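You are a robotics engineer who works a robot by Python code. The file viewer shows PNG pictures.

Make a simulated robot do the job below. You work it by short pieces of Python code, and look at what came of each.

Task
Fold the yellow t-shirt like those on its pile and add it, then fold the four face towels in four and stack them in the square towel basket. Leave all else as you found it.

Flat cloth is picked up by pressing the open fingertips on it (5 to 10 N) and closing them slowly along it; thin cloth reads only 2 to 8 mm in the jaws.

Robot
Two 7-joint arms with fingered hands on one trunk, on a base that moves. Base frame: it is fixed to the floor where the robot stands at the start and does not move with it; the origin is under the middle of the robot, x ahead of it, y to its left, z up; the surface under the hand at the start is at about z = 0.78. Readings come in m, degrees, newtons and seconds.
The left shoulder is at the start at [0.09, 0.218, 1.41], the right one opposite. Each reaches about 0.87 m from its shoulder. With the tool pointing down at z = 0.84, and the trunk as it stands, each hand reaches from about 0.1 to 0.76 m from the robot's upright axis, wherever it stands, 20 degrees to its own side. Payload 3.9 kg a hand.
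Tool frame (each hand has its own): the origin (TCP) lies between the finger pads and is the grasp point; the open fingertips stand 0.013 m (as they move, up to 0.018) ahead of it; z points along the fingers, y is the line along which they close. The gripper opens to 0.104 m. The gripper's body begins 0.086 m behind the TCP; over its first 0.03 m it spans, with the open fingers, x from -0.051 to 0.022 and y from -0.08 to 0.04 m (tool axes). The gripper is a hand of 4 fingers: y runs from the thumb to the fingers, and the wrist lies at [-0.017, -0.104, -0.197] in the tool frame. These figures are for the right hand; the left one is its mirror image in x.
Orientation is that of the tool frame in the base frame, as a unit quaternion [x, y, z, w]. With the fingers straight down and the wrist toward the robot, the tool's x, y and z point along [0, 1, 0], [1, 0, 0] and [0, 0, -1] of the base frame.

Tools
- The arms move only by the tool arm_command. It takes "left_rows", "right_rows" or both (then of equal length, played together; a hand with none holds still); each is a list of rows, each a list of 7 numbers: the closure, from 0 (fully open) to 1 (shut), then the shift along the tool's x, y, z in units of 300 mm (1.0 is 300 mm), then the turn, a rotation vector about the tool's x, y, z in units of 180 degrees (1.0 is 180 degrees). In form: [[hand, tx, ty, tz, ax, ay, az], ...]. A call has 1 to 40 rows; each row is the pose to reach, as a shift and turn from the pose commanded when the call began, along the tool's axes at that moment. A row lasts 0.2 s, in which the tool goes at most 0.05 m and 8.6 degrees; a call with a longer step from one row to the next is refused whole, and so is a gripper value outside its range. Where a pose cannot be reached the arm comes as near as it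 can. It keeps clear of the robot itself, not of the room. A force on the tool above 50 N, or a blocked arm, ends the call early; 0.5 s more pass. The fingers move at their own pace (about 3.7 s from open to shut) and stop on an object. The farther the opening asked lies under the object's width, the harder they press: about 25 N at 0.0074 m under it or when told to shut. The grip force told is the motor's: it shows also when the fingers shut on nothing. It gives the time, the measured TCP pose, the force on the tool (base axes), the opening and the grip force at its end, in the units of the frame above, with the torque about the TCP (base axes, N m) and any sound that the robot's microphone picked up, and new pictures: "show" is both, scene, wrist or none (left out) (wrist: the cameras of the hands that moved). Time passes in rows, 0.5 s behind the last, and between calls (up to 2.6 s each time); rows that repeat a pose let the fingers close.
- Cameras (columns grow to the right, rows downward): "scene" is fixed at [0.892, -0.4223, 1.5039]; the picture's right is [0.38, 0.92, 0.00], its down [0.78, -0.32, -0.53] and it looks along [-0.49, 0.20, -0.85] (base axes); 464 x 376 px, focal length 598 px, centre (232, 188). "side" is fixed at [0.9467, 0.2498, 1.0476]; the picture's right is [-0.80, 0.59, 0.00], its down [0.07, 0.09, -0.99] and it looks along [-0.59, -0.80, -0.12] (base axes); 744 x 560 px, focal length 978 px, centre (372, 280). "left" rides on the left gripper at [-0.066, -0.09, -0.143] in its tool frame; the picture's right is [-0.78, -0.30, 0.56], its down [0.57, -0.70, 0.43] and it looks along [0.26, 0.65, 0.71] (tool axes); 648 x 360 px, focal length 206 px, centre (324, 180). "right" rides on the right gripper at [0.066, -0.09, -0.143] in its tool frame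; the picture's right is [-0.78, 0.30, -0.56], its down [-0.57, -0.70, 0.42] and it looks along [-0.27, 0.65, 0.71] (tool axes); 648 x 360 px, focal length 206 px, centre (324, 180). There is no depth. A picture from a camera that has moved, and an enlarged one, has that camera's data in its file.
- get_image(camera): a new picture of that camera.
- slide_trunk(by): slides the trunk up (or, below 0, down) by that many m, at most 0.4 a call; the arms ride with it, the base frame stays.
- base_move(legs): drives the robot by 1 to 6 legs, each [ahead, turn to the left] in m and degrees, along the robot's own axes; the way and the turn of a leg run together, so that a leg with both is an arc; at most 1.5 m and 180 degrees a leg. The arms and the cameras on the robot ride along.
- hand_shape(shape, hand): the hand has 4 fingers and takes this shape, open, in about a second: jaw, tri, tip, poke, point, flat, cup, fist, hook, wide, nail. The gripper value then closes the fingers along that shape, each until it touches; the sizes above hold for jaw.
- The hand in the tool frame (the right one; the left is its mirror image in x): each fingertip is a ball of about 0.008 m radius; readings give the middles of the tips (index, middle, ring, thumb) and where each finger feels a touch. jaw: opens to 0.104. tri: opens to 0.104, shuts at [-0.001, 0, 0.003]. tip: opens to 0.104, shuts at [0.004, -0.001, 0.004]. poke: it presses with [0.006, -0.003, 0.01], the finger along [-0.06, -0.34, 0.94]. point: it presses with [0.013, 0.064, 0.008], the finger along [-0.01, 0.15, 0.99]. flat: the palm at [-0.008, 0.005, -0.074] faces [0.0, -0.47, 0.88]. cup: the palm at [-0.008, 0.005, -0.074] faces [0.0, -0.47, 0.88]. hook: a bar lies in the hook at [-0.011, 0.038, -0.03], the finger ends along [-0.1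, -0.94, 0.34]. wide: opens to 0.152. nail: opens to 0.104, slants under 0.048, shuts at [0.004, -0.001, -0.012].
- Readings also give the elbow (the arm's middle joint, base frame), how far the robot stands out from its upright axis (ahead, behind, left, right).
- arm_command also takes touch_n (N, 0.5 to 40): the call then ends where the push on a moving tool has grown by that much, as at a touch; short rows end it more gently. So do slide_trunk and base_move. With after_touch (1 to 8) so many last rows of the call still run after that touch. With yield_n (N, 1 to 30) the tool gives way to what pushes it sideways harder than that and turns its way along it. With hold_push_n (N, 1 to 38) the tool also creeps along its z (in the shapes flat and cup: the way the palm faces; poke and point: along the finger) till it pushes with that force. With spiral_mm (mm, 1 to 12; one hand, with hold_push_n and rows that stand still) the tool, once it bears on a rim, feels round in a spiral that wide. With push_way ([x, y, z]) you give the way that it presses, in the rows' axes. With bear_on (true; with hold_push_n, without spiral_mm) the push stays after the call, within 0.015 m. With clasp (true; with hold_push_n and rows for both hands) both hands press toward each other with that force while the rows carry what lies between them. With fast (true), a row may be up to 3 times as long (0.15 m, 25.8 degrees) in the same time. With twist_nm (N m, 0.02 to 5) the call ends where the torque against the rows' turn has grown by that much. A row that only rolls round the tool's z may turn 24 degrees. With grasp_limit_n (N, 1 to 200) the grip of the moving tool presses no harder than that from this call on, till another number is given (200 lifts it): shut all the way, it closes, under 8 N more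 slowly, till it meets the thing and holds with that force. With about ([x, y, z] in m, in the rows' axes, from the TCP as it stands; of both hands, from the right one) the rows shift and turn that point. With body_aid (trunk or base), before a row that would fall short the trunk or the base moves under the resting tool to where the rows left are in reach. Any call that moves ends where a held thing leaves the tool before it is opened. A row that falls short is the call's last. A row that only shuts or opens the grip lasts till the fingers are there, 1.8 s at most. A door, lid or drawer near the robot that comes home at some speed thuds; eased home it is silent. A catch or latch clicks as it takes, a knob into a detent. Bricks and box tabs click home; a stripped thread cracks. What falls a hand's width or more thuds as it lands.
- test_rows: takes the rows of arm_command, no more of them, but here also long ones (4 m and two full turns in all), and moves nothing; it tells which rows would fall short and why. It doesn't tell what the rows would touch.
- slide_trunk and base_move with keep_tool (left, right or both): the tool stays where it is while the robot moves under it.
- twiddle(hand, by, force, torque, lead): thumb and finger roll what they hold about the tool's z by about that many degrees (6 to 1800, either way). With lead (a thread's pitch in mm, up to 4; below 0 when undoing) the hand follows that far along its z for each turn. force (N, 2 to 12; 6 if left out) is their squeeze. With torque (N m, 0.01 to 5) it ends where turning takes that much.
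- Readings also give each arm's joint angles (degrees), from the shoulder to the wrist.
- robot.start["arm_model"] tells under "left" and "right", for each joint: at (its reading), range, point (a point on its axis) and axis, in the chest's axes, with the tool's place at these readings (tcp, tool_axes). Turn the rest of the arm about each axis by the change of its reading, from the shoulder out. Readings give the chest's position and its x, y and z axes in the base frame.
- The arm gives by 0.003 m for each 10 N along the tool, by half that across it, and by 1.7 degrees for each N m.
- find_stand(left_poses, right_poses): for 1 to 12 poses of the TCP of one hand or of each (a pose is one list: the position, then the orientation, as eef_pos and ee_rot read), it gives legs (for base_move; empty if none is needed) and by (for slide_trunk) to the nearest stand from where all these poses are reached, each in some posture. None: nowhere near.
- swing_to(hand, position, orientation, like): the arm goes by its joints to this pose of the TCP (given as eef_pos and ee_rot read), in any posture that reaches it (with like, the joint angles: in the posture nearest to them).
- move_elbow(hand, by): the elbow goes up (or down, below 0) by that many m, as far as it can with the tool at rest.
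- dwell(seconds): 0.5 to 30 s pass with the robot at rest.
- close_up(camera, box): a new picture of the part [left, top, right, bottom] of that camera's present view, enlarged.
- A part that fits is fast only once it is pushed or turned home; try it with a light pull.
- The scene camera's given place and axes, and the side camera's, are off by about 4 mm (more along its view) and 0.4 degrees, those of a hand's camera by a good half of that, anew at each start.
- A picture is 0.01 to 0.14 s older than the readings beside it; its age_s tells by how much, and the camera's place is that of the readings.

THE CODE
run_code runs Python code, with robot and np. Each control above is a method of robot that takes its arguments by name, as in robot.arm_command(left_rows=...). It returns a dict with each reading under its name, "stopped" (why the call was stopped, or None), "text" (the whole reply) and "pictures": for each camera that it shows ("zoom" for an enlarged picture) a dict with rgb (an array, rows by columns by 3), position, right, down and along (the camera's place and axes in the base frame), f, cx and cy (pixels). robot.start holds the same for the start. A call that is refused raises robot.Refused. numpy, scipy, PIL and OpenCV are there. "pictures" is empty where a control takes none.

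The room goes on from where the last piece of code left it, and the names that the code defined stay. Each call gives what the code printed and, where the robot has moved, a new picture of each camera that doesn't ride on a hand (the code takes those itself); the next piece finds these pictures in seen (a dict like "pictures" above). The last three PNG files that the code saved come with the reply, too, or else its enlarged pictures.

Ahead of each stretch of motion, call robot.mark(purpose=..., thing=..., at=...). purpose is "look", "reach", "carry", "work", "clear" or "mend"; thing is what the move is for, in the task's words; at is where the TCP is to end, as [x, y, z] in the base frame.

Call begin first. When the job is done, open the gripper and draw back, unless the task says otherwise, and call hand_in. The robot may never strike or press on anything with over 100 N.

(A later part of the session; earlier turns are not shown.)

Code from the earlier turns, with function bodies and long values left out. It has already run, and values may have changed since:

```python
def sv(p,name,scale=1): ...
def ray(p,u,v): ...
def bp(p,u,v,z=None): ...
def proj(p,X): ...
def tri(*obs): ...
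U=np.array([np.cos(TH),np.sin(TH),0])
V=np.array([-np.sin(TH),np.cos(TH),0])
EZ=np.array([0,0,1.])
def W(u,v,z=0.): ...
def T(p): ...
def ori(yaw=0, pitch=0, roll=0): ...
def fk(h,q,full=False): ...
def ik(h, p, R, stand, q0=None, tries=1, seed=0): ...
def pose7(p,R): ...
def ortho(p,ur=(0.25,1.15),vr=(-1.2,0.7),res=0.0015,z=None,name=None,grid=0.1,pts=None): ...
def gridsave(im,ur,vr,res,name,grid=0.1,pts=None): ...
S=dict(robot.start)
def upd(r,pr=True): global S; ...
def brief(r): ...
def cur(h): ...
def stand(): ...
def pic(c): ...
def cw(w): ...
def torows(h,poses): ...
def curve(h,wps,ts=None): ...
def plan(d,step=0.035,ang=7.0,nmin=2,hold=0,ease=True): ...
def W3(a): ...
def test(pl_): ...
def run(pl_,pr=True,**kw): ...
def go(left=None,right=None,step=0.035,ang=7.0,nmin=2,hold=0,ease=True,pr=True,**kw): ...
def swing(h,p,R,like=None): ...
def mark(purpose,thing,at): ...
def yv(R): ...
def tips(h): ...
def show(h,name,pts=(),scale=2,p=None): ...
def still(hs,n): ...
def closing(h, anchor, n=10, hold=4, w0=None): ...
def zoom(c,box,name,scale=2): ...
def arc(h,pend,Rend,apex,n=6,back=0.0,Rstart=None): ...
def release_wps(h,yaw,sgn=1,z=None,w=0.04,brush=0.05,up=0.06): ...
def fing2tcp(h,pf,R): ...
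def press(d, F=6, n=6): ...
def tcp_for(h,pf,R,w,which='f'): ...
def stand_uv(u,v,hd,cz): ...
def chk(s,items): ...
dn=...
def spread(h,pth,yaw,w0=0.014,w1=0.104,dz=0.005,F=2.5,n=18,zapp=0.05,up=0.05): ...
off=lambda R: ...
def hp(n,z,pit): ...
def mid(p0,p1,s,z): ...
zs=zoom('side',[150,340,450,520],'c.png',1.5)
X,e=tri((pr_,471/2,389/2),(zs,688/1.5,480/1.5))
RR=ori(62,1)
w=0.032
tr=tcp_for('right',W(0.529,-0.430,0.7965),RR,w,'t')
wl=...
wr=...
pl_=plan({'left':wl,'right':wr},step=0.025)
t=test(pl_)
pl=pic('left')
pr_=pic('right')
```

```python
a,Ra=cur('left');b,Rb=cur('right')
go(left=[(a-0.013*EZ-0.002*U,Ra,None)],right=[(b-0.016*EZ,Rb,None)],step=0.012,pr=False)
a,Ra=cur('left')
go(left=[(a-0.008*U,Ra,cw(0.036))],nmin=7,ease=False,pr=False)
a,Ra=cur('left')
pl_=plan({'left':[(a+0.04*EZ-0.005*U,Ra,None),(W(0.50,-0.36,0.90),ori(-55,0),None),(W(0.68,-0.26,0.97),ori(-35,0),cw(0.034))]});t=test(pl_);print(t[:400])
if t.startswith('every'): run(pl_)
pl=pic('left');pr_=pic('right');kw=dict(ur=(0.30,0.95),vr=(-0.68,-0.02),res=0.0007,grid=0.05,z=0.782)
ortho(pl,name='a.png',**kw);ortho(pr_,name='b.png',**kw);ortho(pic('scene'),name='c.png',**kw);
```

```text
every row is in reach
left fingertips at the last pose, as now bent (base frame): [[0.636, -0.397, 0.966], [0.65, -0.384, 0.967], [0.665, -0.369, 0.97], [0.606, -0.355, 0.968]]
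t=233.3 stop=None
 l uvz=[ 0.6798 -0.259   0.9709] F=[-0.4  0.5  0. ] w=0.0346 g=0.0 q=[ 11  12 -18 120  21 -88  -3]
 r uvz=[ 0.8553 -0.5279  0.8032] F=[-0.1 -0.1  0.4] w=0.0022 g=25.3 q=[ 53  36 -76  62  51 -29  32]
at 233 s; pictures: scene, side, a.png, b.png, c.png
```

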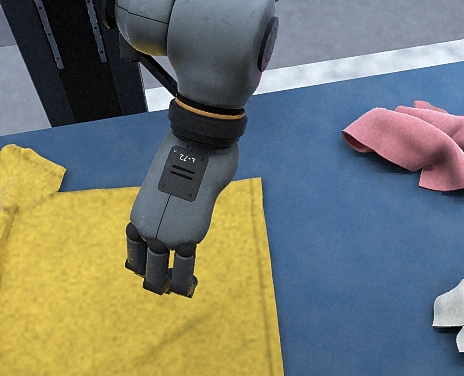

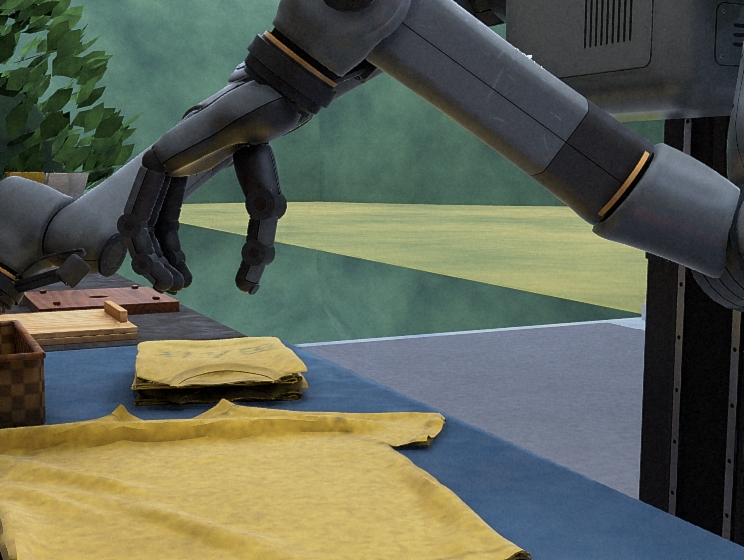

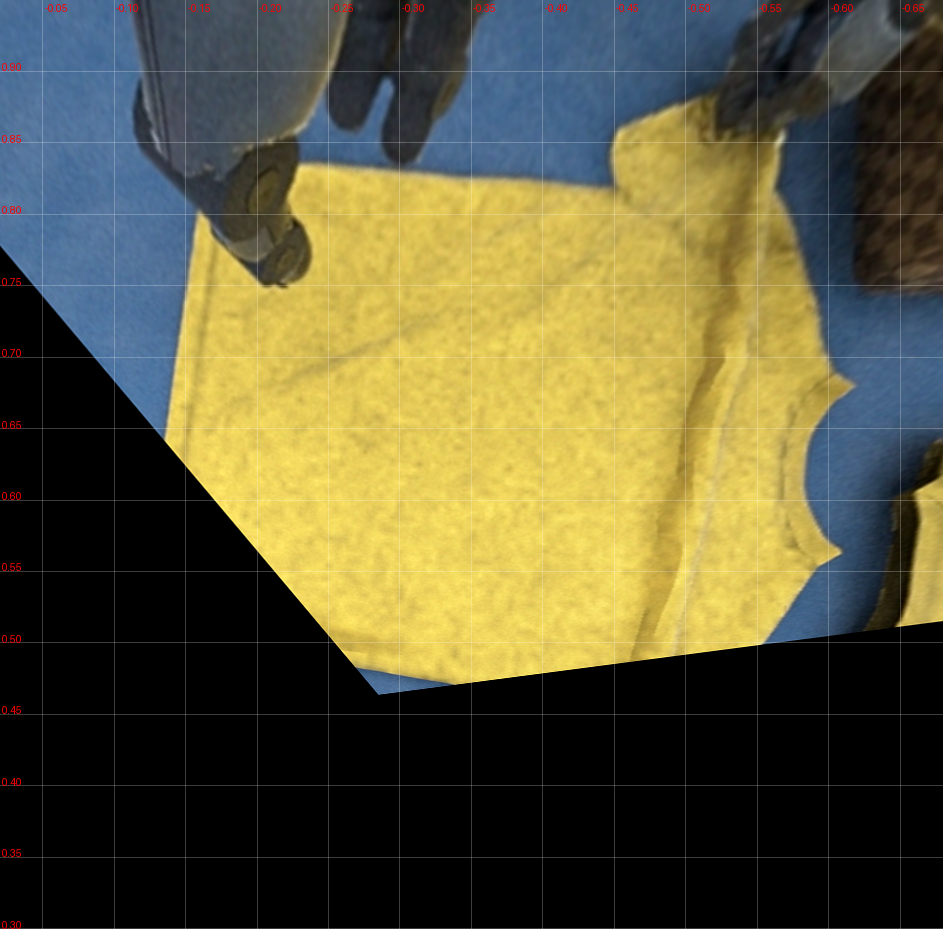

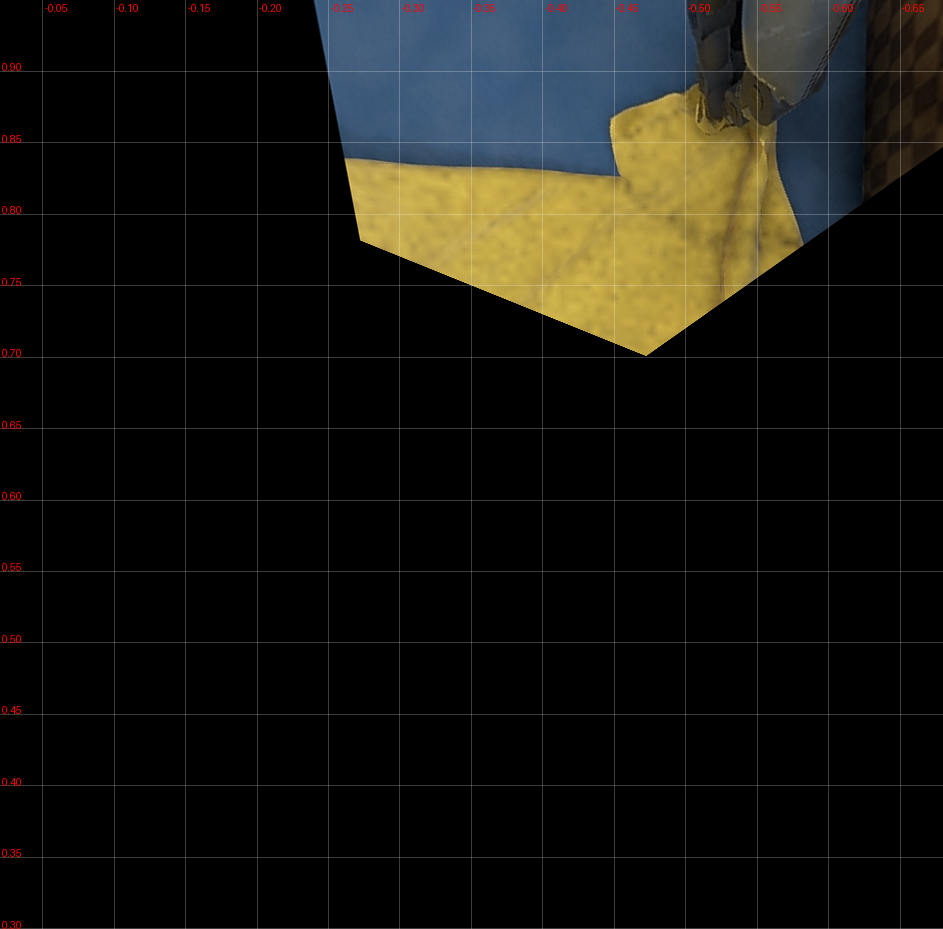

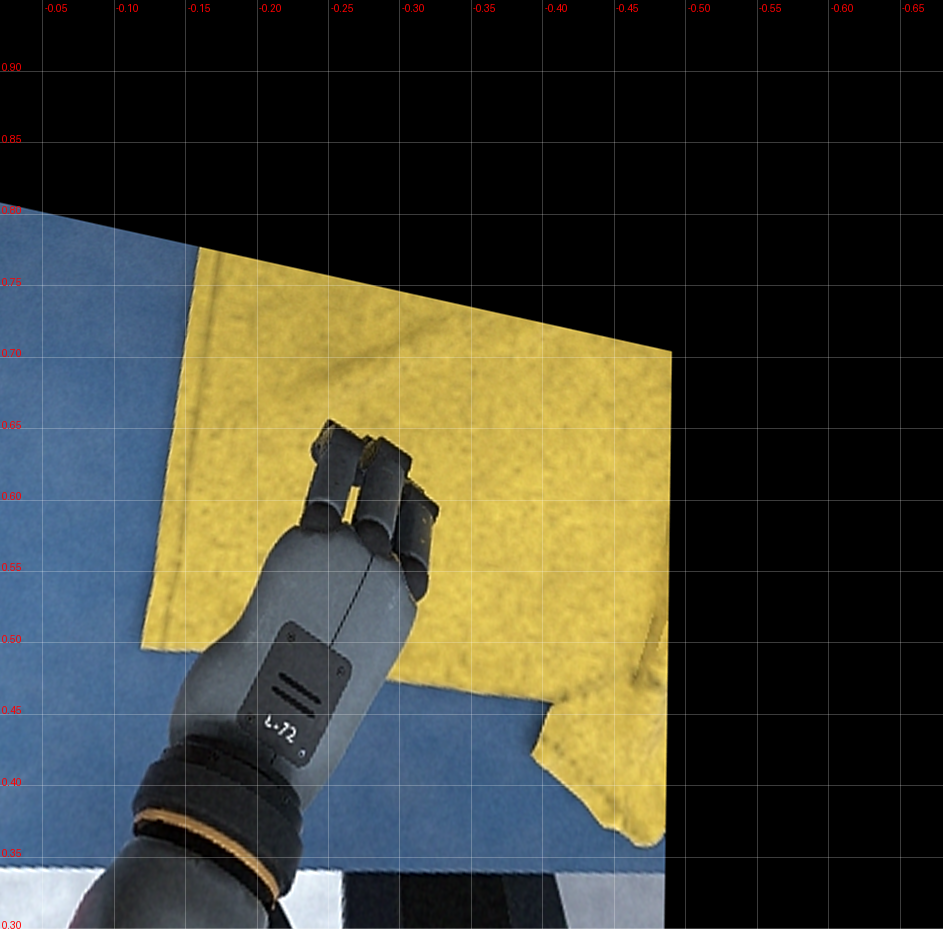

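```python
ps=pic('scene'); sv(ps,'a.png',2)
pl_=pic('left'); sv(pl_,'b.png',2)
pr=pic('right'); sv(pr,'c.png',2)
```

```text
at 233 s; pictures: a.png, b.png, c.png
```

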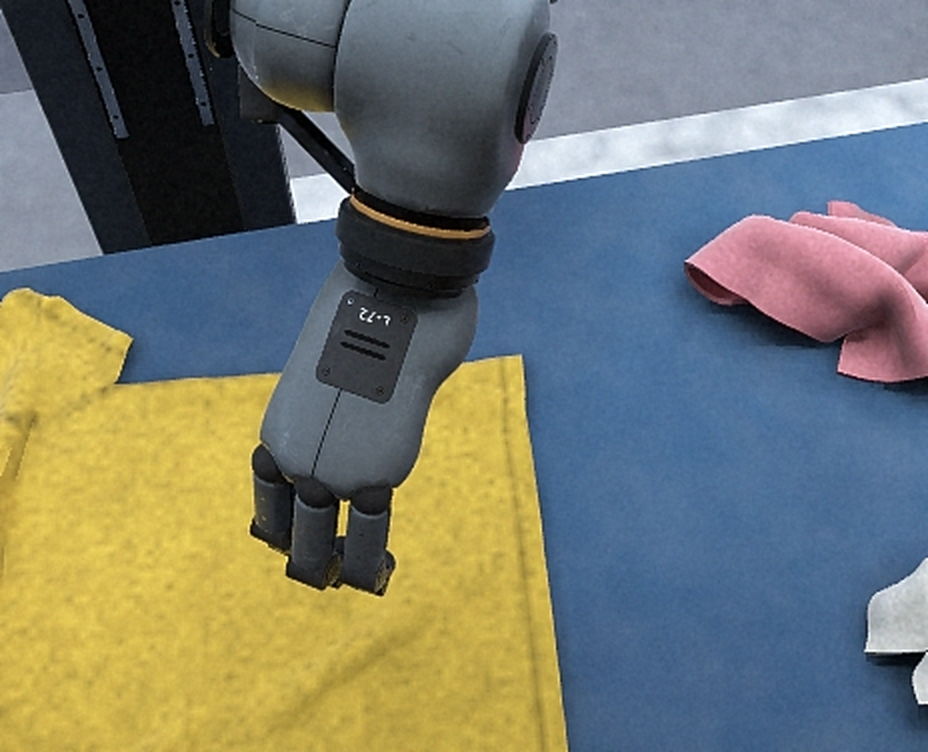

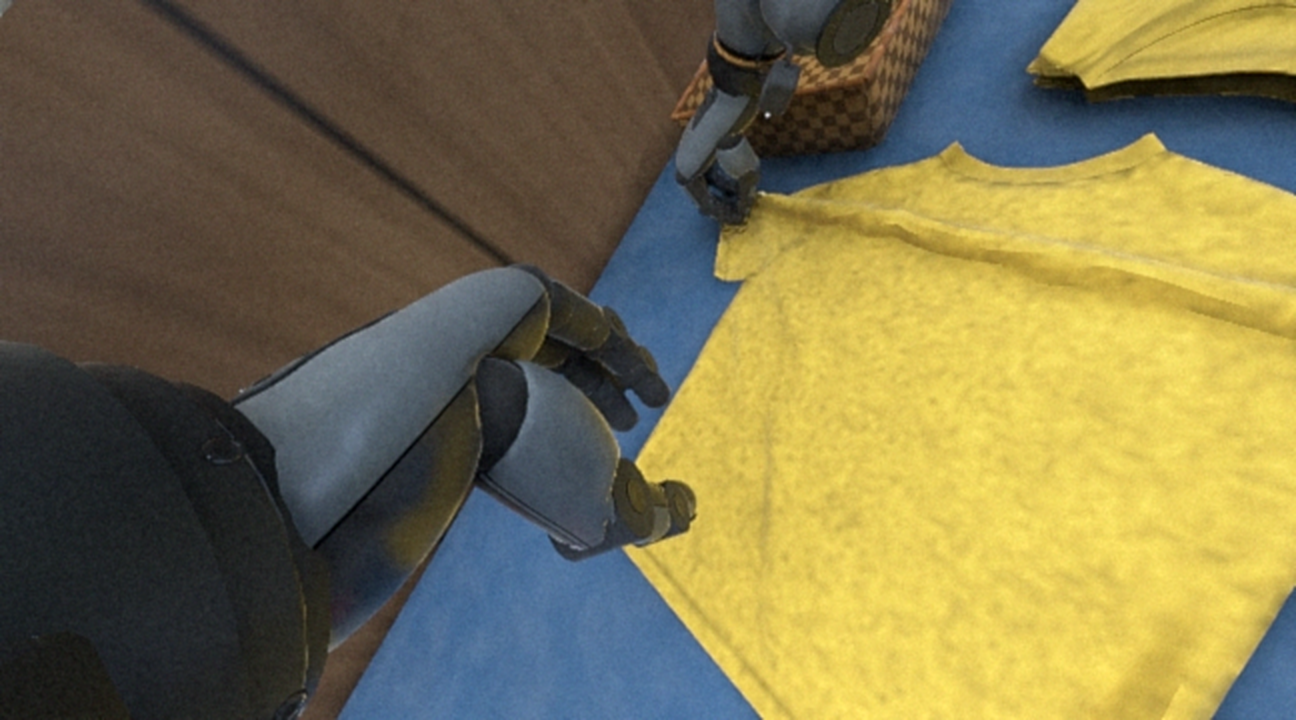

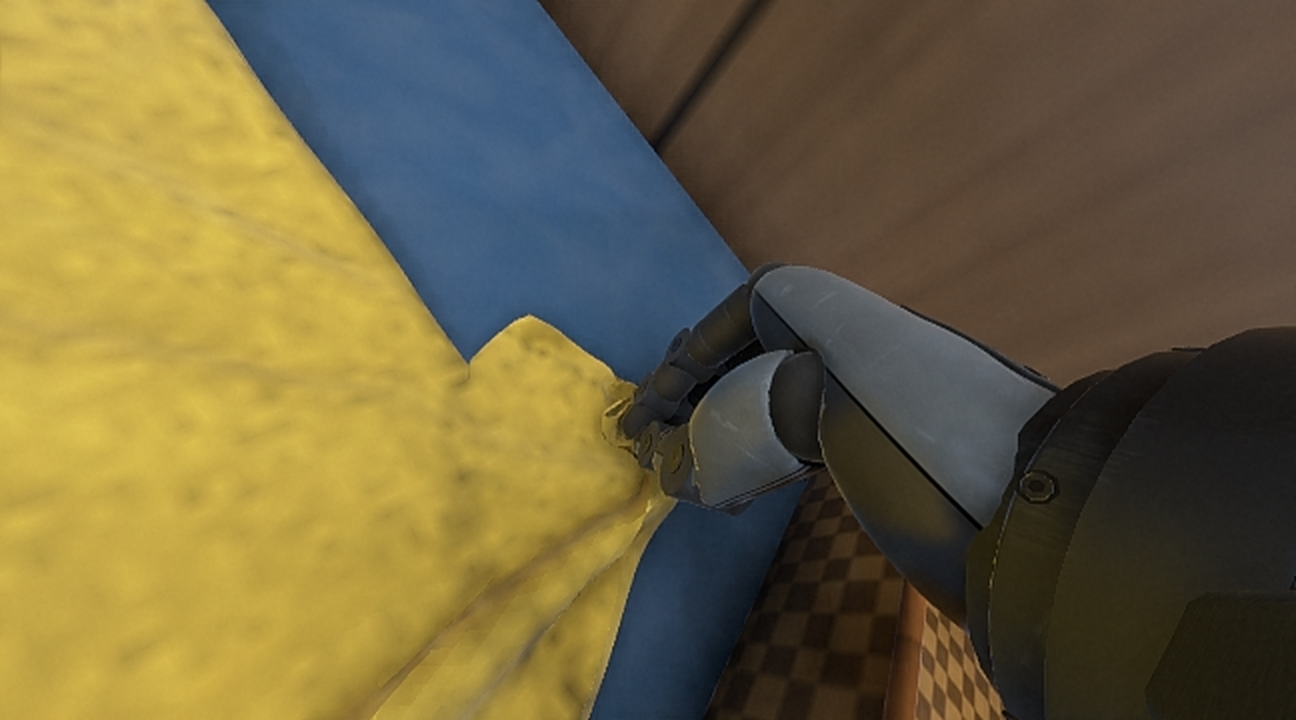

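```python
ortho(pl_,(0.3,1.0),(-0.9,0.0),0.001,0.782,'a.png',0.05)
ortho(pr,(0.3,1.0),(-0.9,0.0),0.001,0.782,'b.png',0.05)
sd=pic('side'); sv(sd,'c.png',2)
print(stand(), T(np.array(S['chest position'])))
for h in ['left','right']: print(h,T(cur(h)[0]),S[h+'_width'],S[h+'_joint angles'],S[h+'_force'])
```

```text
(0.0852, -0.3853, -11.2, 1.2705) [ 0.15081226 -0.3646516   1.2705    ]
left [ 0.67980058 -0.25898849  0.9709    ] 0.0346 [11.4, 12.2, -17.7, 119.7, 21.2, -88.3, -3.2] [-0.4, 0.5, 0.0]
right [ 0.85526314 -0.52790518  0.8032    ] 0.0022 [52.9, 35.7, -75.8, 61.7, 51.1, -29.3, 32.5] [-0.1, -0.1, 0.4]
at 233 s; pictures: a.png, b.png, c.png
```

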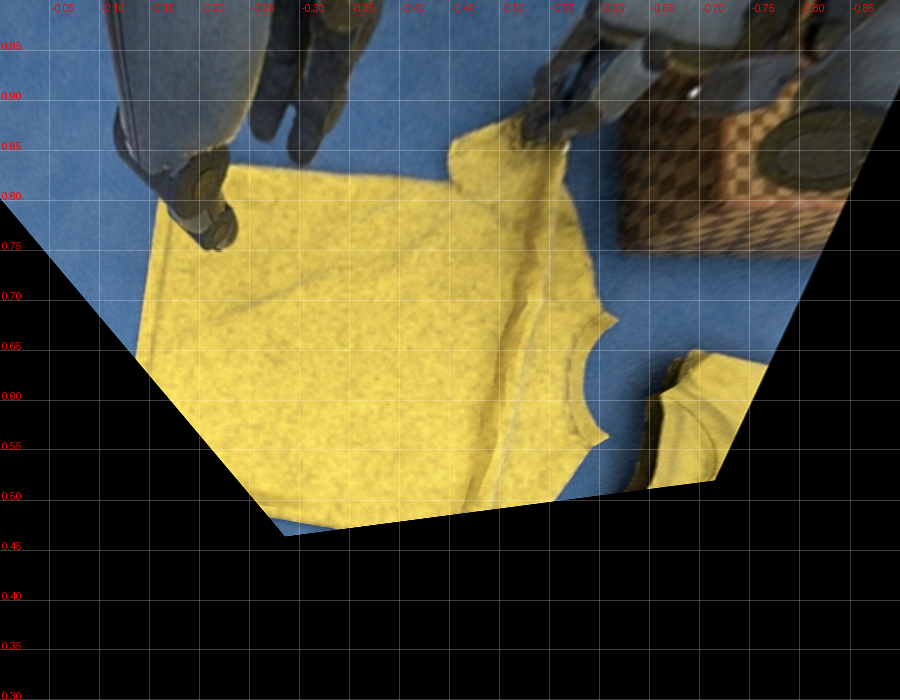

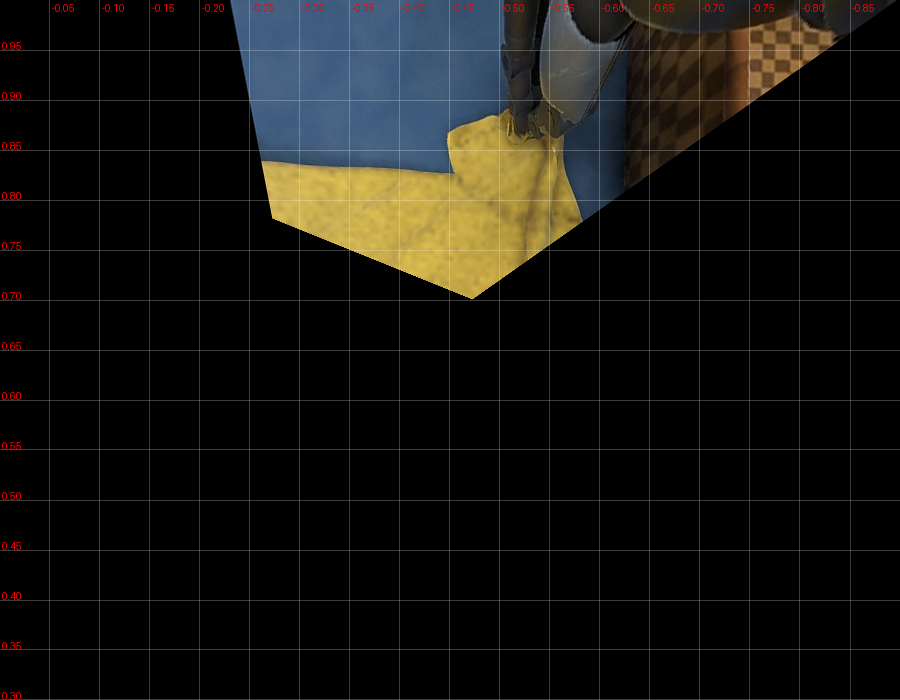

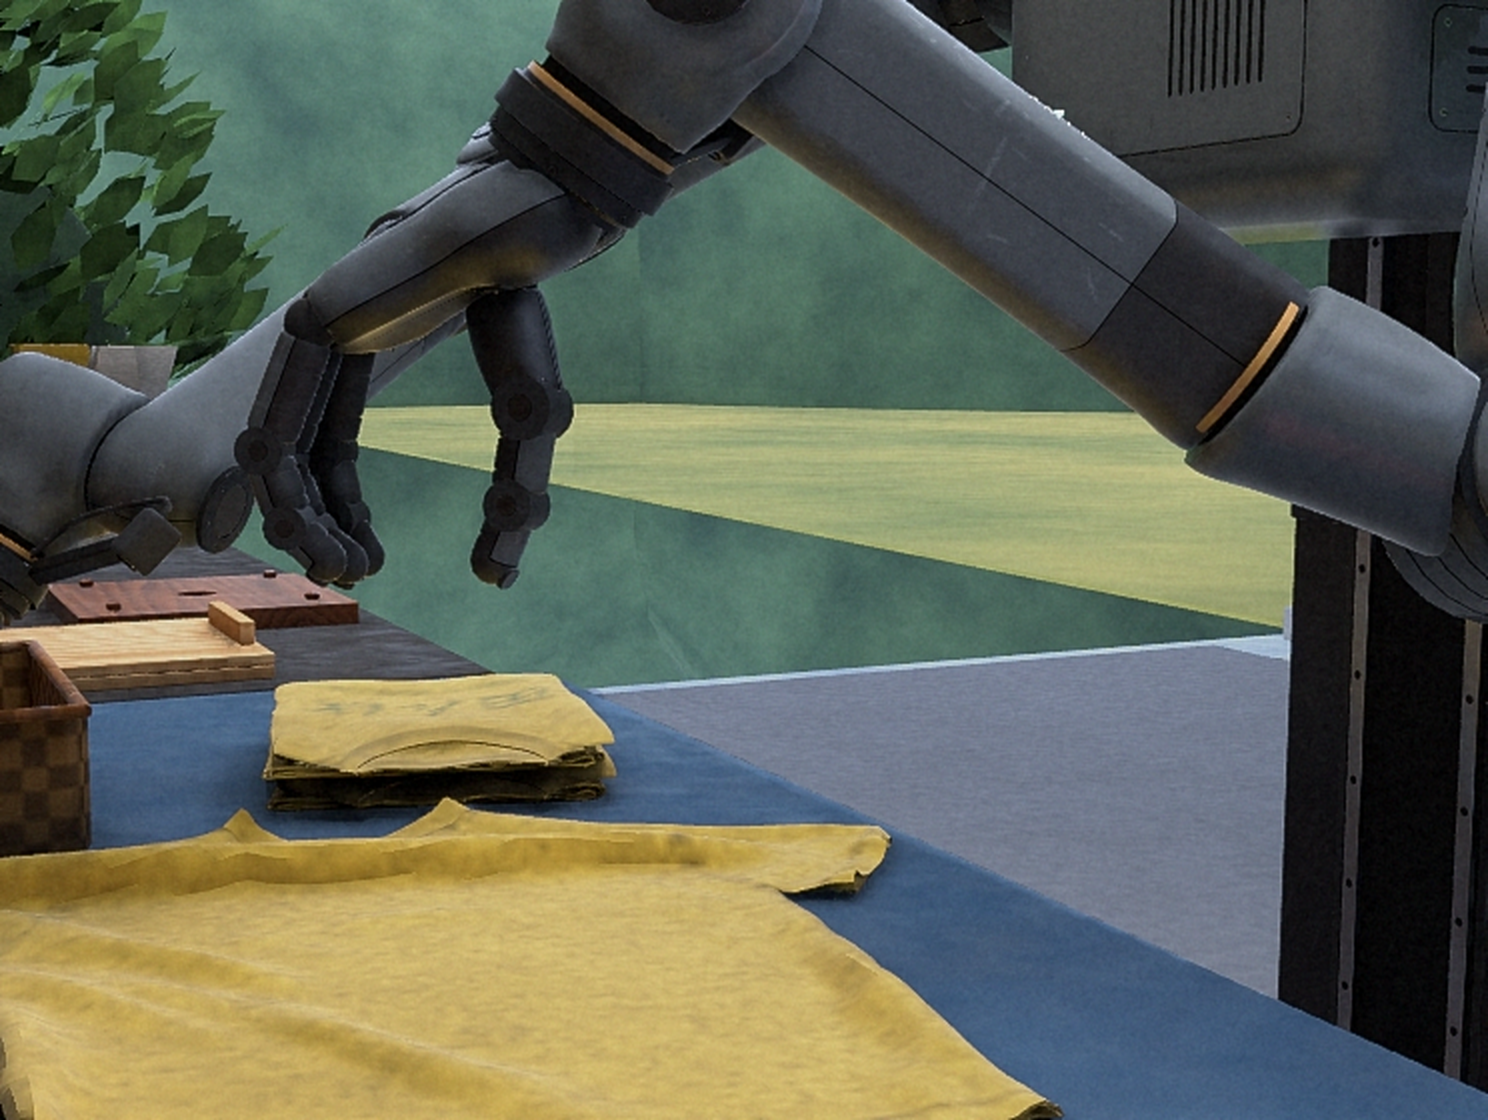

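```python
R=ori(-6,0)
p=W(0.668,-0.215,0.80)
mark('reach','yellow t-shirt',p)
pl=plan({'left':[(W(0.67,-0.222,0.86),R,cw(0.075)),(p,R,cw(0.09))]},step=0.03,nmin=11)
print(test(pl)[:60]); run(pl)
run(still(['left'],5),hold_push_n=4)
print(S['left_force'])
```

```text
every row is in reach
left fingertips at the last pose, as n
t=235.8 stop=None
 l uvz=[ 0.6685 -0.2151  0.7992] F=[-0.2  0.2  0. ] w=0.0911 g=0.2 q=[ -3  13 -26 103  -4 -60  25]
 r uvz=[ 0.8554 -0.5279  0.8033] F=[-0.1  0.1  0.3] w=0.0022 g=24.8 q=[ 53  36 -76  62  51 -29  33]
t=237.3 stop=None
 l uvz=[ 0.6684 -0.215   0.7915] F=[-0.6  0.4  1.5] w=0.0911 g=0.2 q=[ -3  13 -26 102  -5 -59  25]
 r uvz=[ 0.8552 -0.5278  0.8034] F=[-0.3  0.   0.2] w=0.0022 g=25.1 q=[ 53  36 -76  62  51 -29  33]
  off left [-0.0001  0.0001 -0.0077] 0.3
[-0.6, 0.4, 1.5]
at 237 s; pictures: scene, side
```

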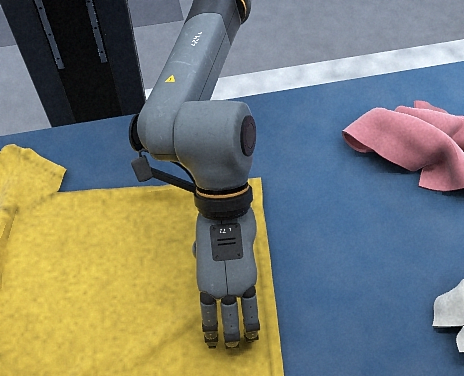

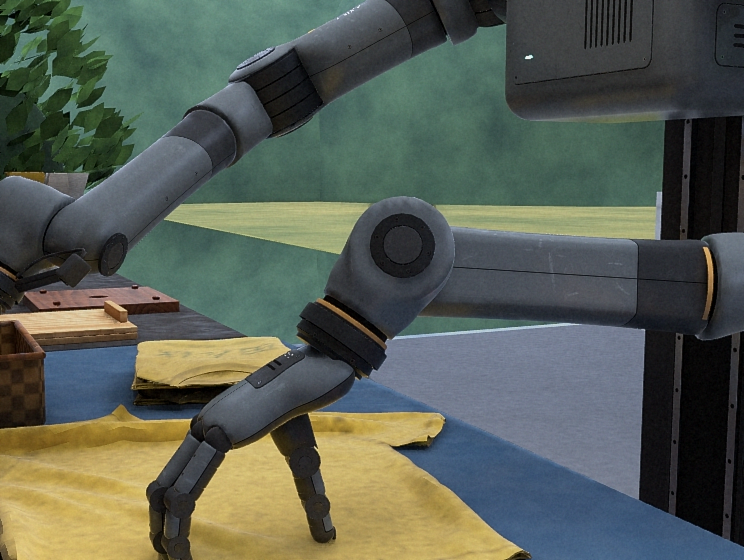

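```python
pL,RL=cur('left');pR,RR=cur('right')
eL=pL+0.08*V+0.004*U; eR=pR+0.066*V+0.0*U
mark('work','yellow t-shirt',eL)
pl=plan({'left':[(eL,RL,None)],'right':[(eR,RR,None)]},step=0.008)
print(test(pl)[:40]); run(pl,hold_push_n=3.5)
pl_=pic('left');pr=pic('right');ps=pic('scene')
ortho(pl_,(0.3,1.0),(-0.8,0.1),0.001,0.782,'a.png',0.05)
ortho(ps,(0.3,1.0),(-0.8,0.1),0.001,0.782,'b.png',0.05)
sv(pr,'c.png',2)
```

```text
every row is in reach
left fingertips at
t=240.2 stop=None
 l uvz=[ 0.672  -0.1353  0.7913] F=[-0.3 -1.2  2.6] w=0.0904 g=0.0 q=[ -5  21 -19 103   7 -56  18]
 r uvz=[ 0.855  -0.4618  0.7976] F=[ 0.  -0.7  3. ] w=0.0022 g=25.0 q=[ 54  27 -75  57  44 -32  38]
  off right [-0.0003  0.0001 -0.0058] 0.0
at 240 s; pictures: scene, side, a.png, b.png, c.png
```

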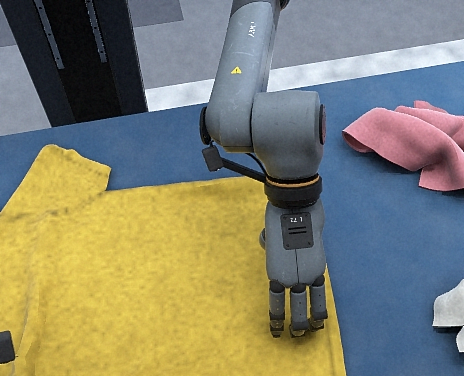

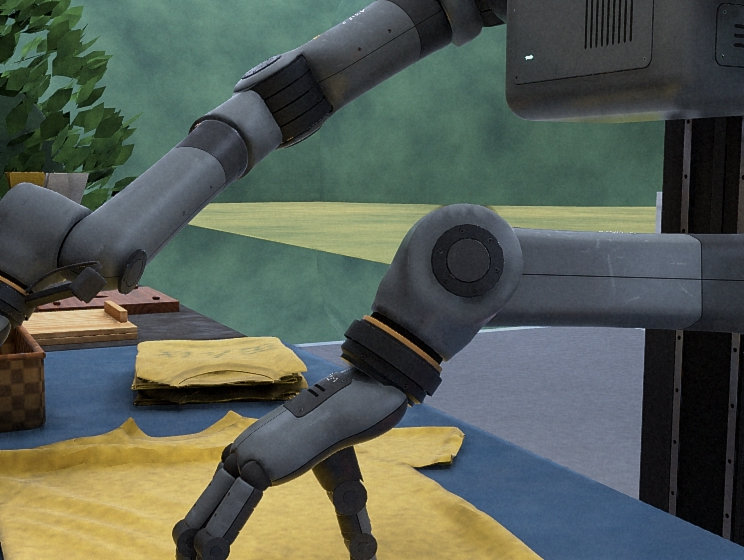

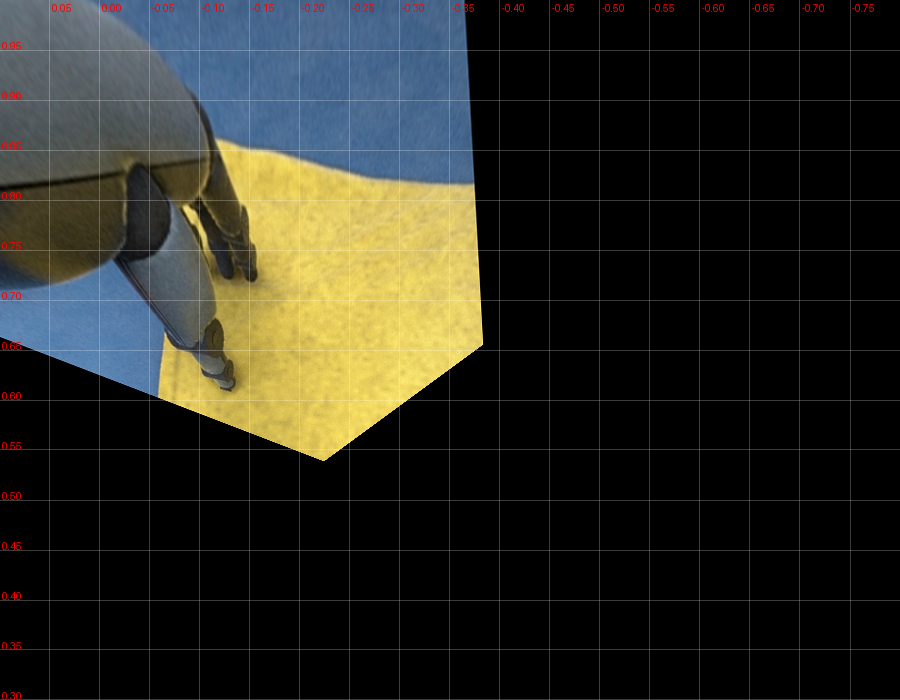

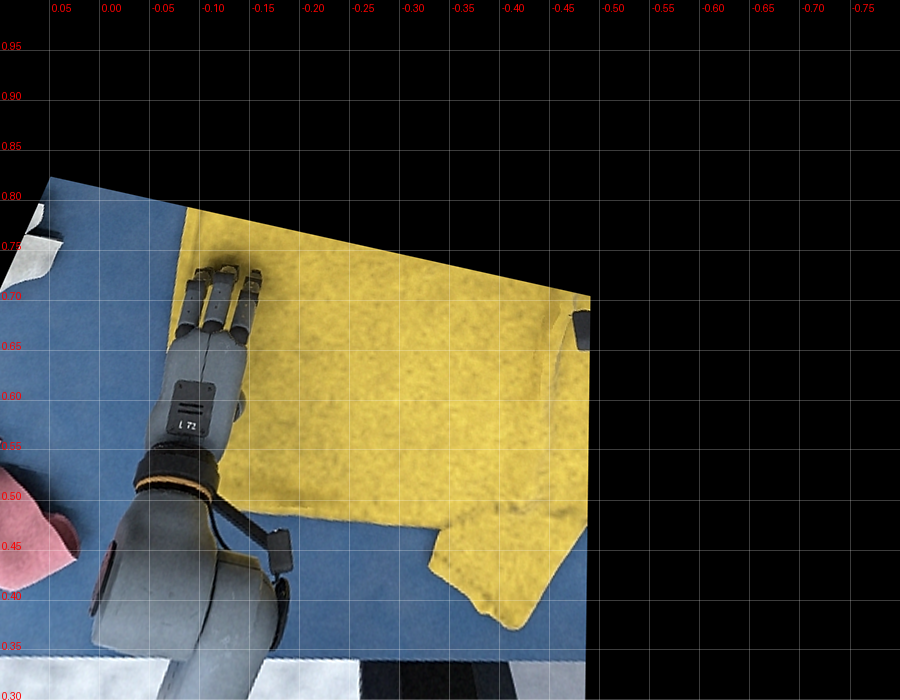

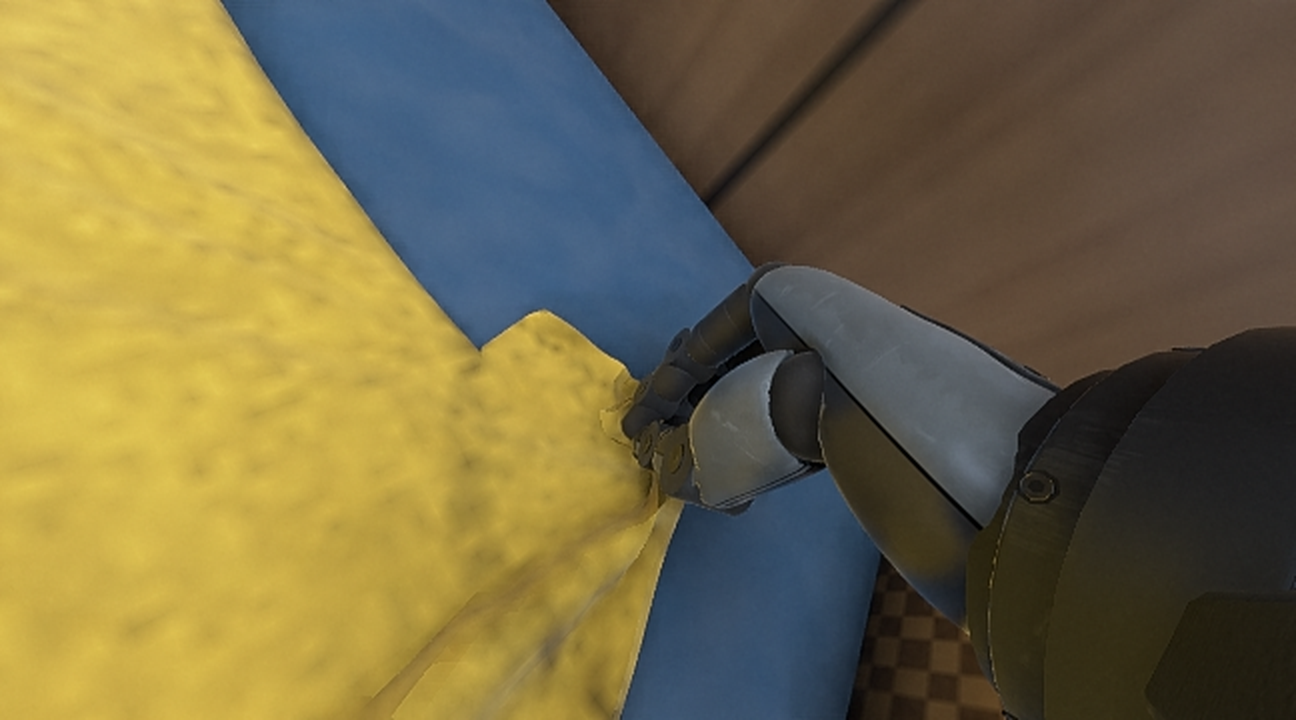

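```python
pL,RL=cur('left')
R=ori(-8,0)
mark('reach','yellow t-shirt',W(0.835,-0.135,0.795))
pl=plan({'left':[(pL+0.02*EZ,RL,cw(0.096)),(W(0.74,-0.135,0.875),R,cw(0.07)),(W(0.815,-0.135,0.865),R,cw(0.04))]},step=0.022,nmin=11)
print(test(pl)[:40]); run(pl)
pl_=show('left','a.png',dn('left'))
ortho(pl_,(0.6,1.0),(-0.6,0.0),0.0007,0.781,'b.png',0.05)
```

```text
every row is in reach
left fingertips at
t=242.9 stop=None
 l uvz=[ 0.8158 -0.1347  0.8636] F=[-0.1  0.4  0.1] w=0.0414 g=0.1 q=[ 22  21 -16  83  19 -62  14]
 r uvz=[ 0.8551 -0.4616  0.7976] F=[ 0.  -0.3  3. ] w=0.0022 g=24.7 q=[ 54  27 -75  57  44 -32  38]
at 243 s; pictures: scene, side, a.png, b.png
```

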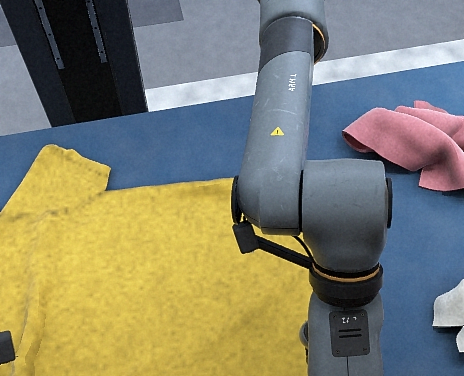

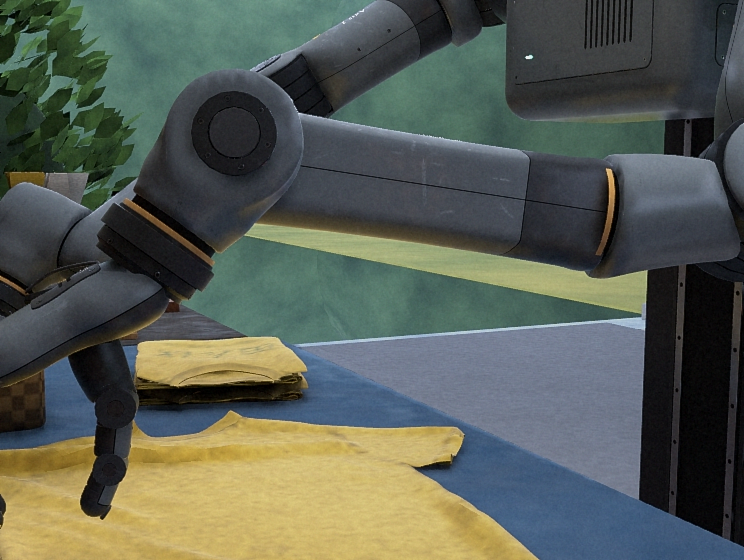

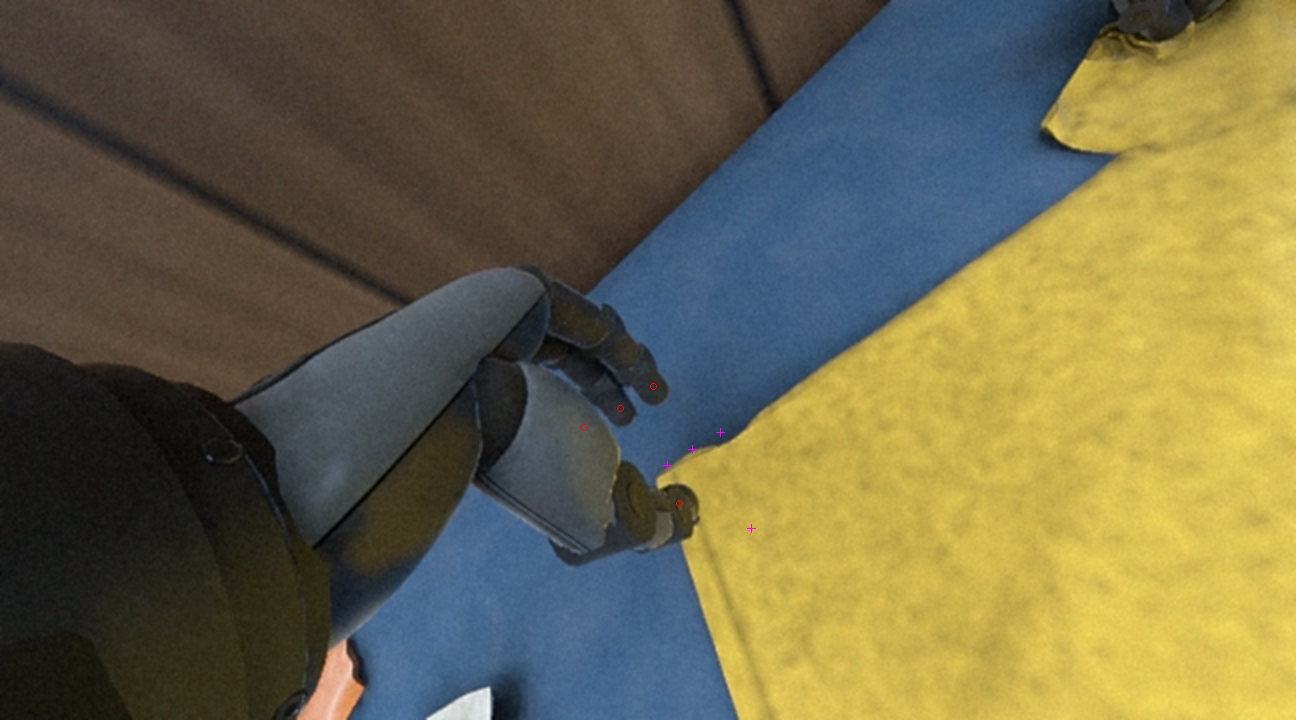

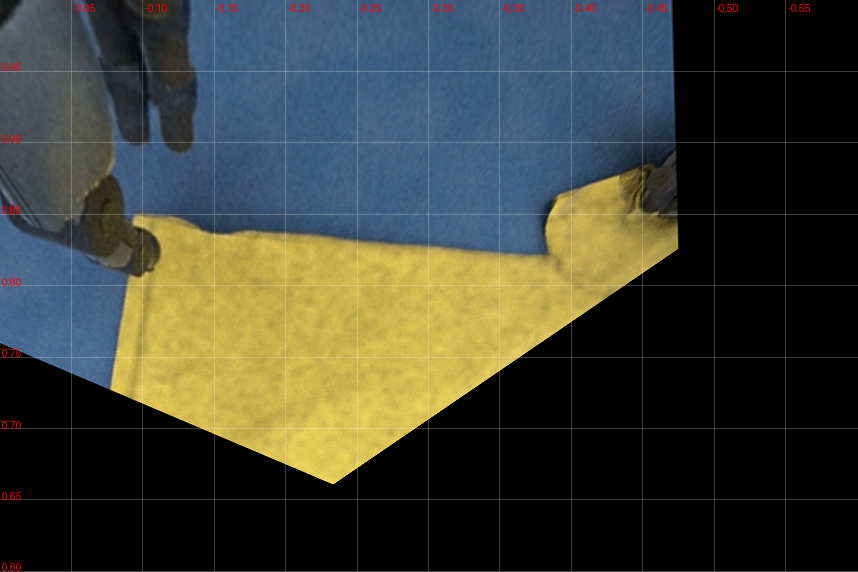

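```python
R=ori(-8,0)
p=W(0.821,-0.128,0.797)
mark('reach','yellow t-shirt',p)
go(left=[(p,R,cw(0.031))],step=0.018,pr=False)
run(still(['left'],6),hold_push_n=6)
if S['left_force'][2]<3.5: run(still(['left'],4),hold_push_n=6)
run({'left':closing('left',-1,9,3)},hold_push_n=6)
pl_=show('left','a.png')
zoom('left',[260,140,420,260],'b.png',2);
```

```text
t=245.7 stop=None
 l uvz=[ 0.8211 -0.1282  0.7914] F=[-0.9  1.3  5.8] w=0.0302 g=0.1 q=[ 24  19 -18  69  18 -50  12]
 r uvz=[ 0.8546 -0.4617  0.7977] F=[ 0.5 -0.4  2.5] w=0.0022 g=25.5 q=[ 54  27 -75  57  44 -32  38]
  off left [ 0.0005 -0.0003 -0.0055] 0.2
t=248.6 stop=None
 l uvz=[ 0.8088 -0.1269  0.7899] F=[-0.2 -0.9  7.5] w=0.0068 g=25.4 q=[ 21  20 -18  73  18 -50  12]
 r uvz=[ 0.8544 -0.462   0.7976] F=[ 0.4 -0.2  2.2] w=0.0022 g=24.9 q=[ 54  27 -75  57  44 -32  38]
at 249 s; pictures: scene, side, a.png, b.png
```

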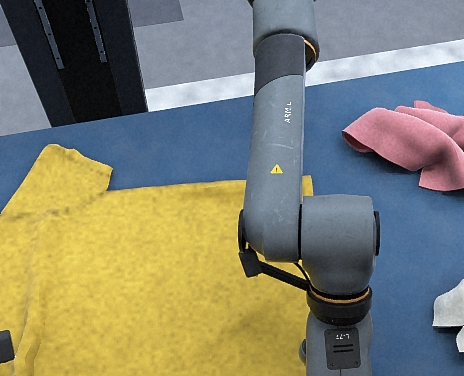

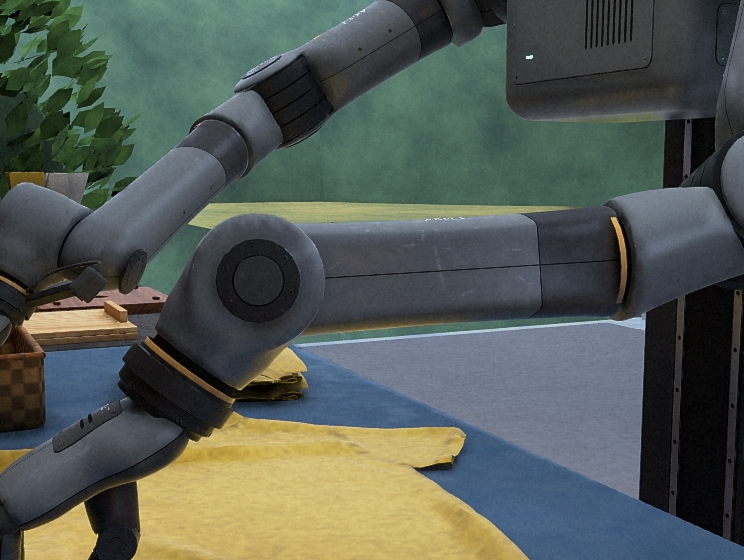

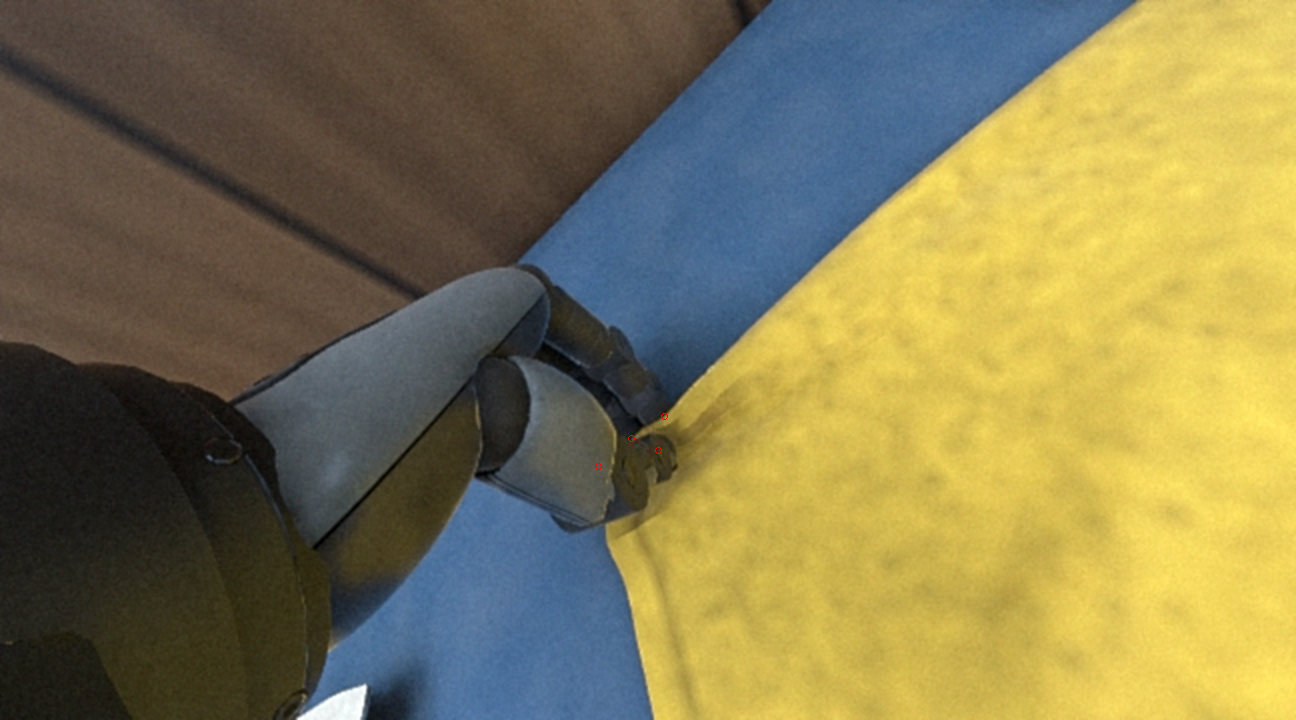

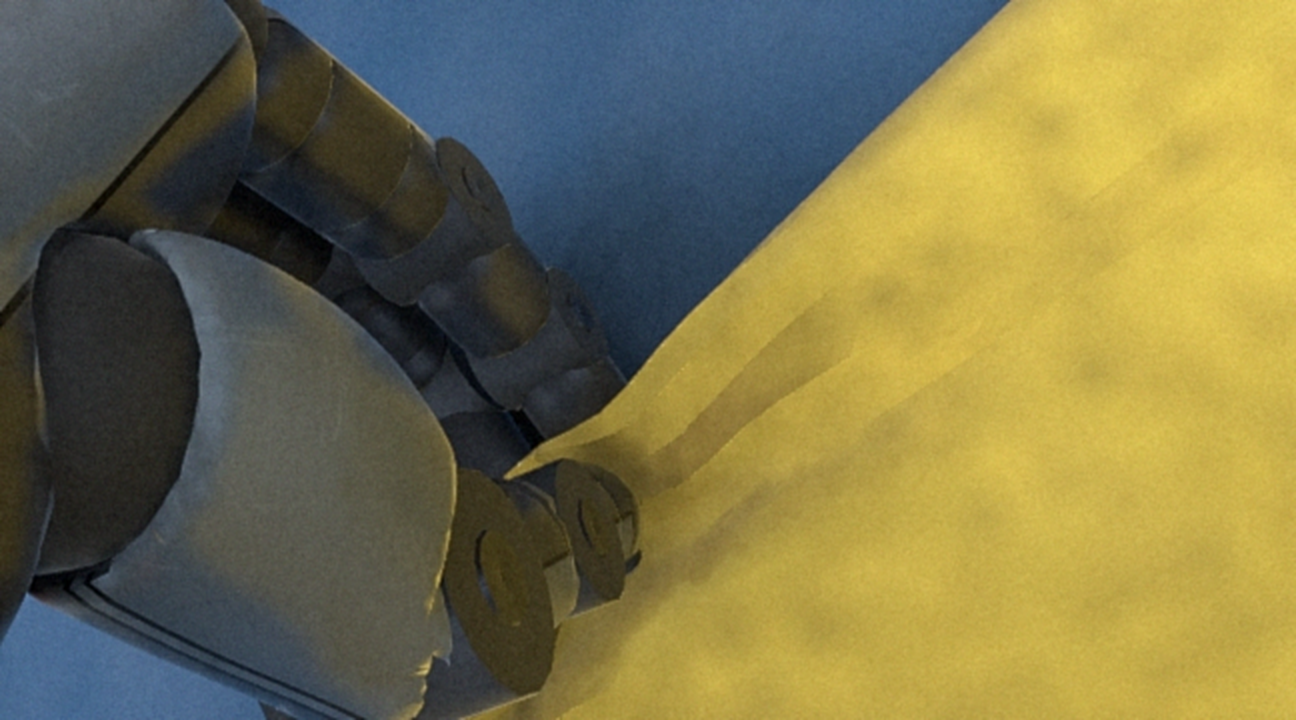

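```python
eL=W(0.718,-0.118,0.812); eR=W(0.615,-0.440,0.815)
mark('work','yellow t-shirt',eL)
pl=plan({'left':arc('left',eL,ori(-6,22),0.04),'right':arc('right',eR,ori(60,0),0.095)},step=0.022)
print(len(pl['left']),test(pl)[:200])
for h in pl: print([np.round(T(a[0]),3).tolist() for a in pl[h][::3]])
```

```text
17 every row is in reach
left fingertips at the last pose, as now bent (base frame): [[0.693, -0.25, 0.808], [0.698, -0.232, 0.809], [0.698, -0.212, 0.81], [0.681, -0.239, 0.806]]
right fingertips at the
[[0.808, -0.127, 0.795], [0.796, -0.126, 0.819], [0.777, -0.124, 0.836], [0.753, -0.121, 0.841], [0.732, -0.119, 0.836], [0.719, -0.118, 0.816]]
[[0.852, -0.462, 0.808], [0.822, -0.459, 0.861], [0.769, -0.454, 0.894], [0.708, -0.449, 0.899], [0.651, -0.443, 0.877], [0.618, -0.44, 0.826]]
at 249 s; pictures: scene, side
```

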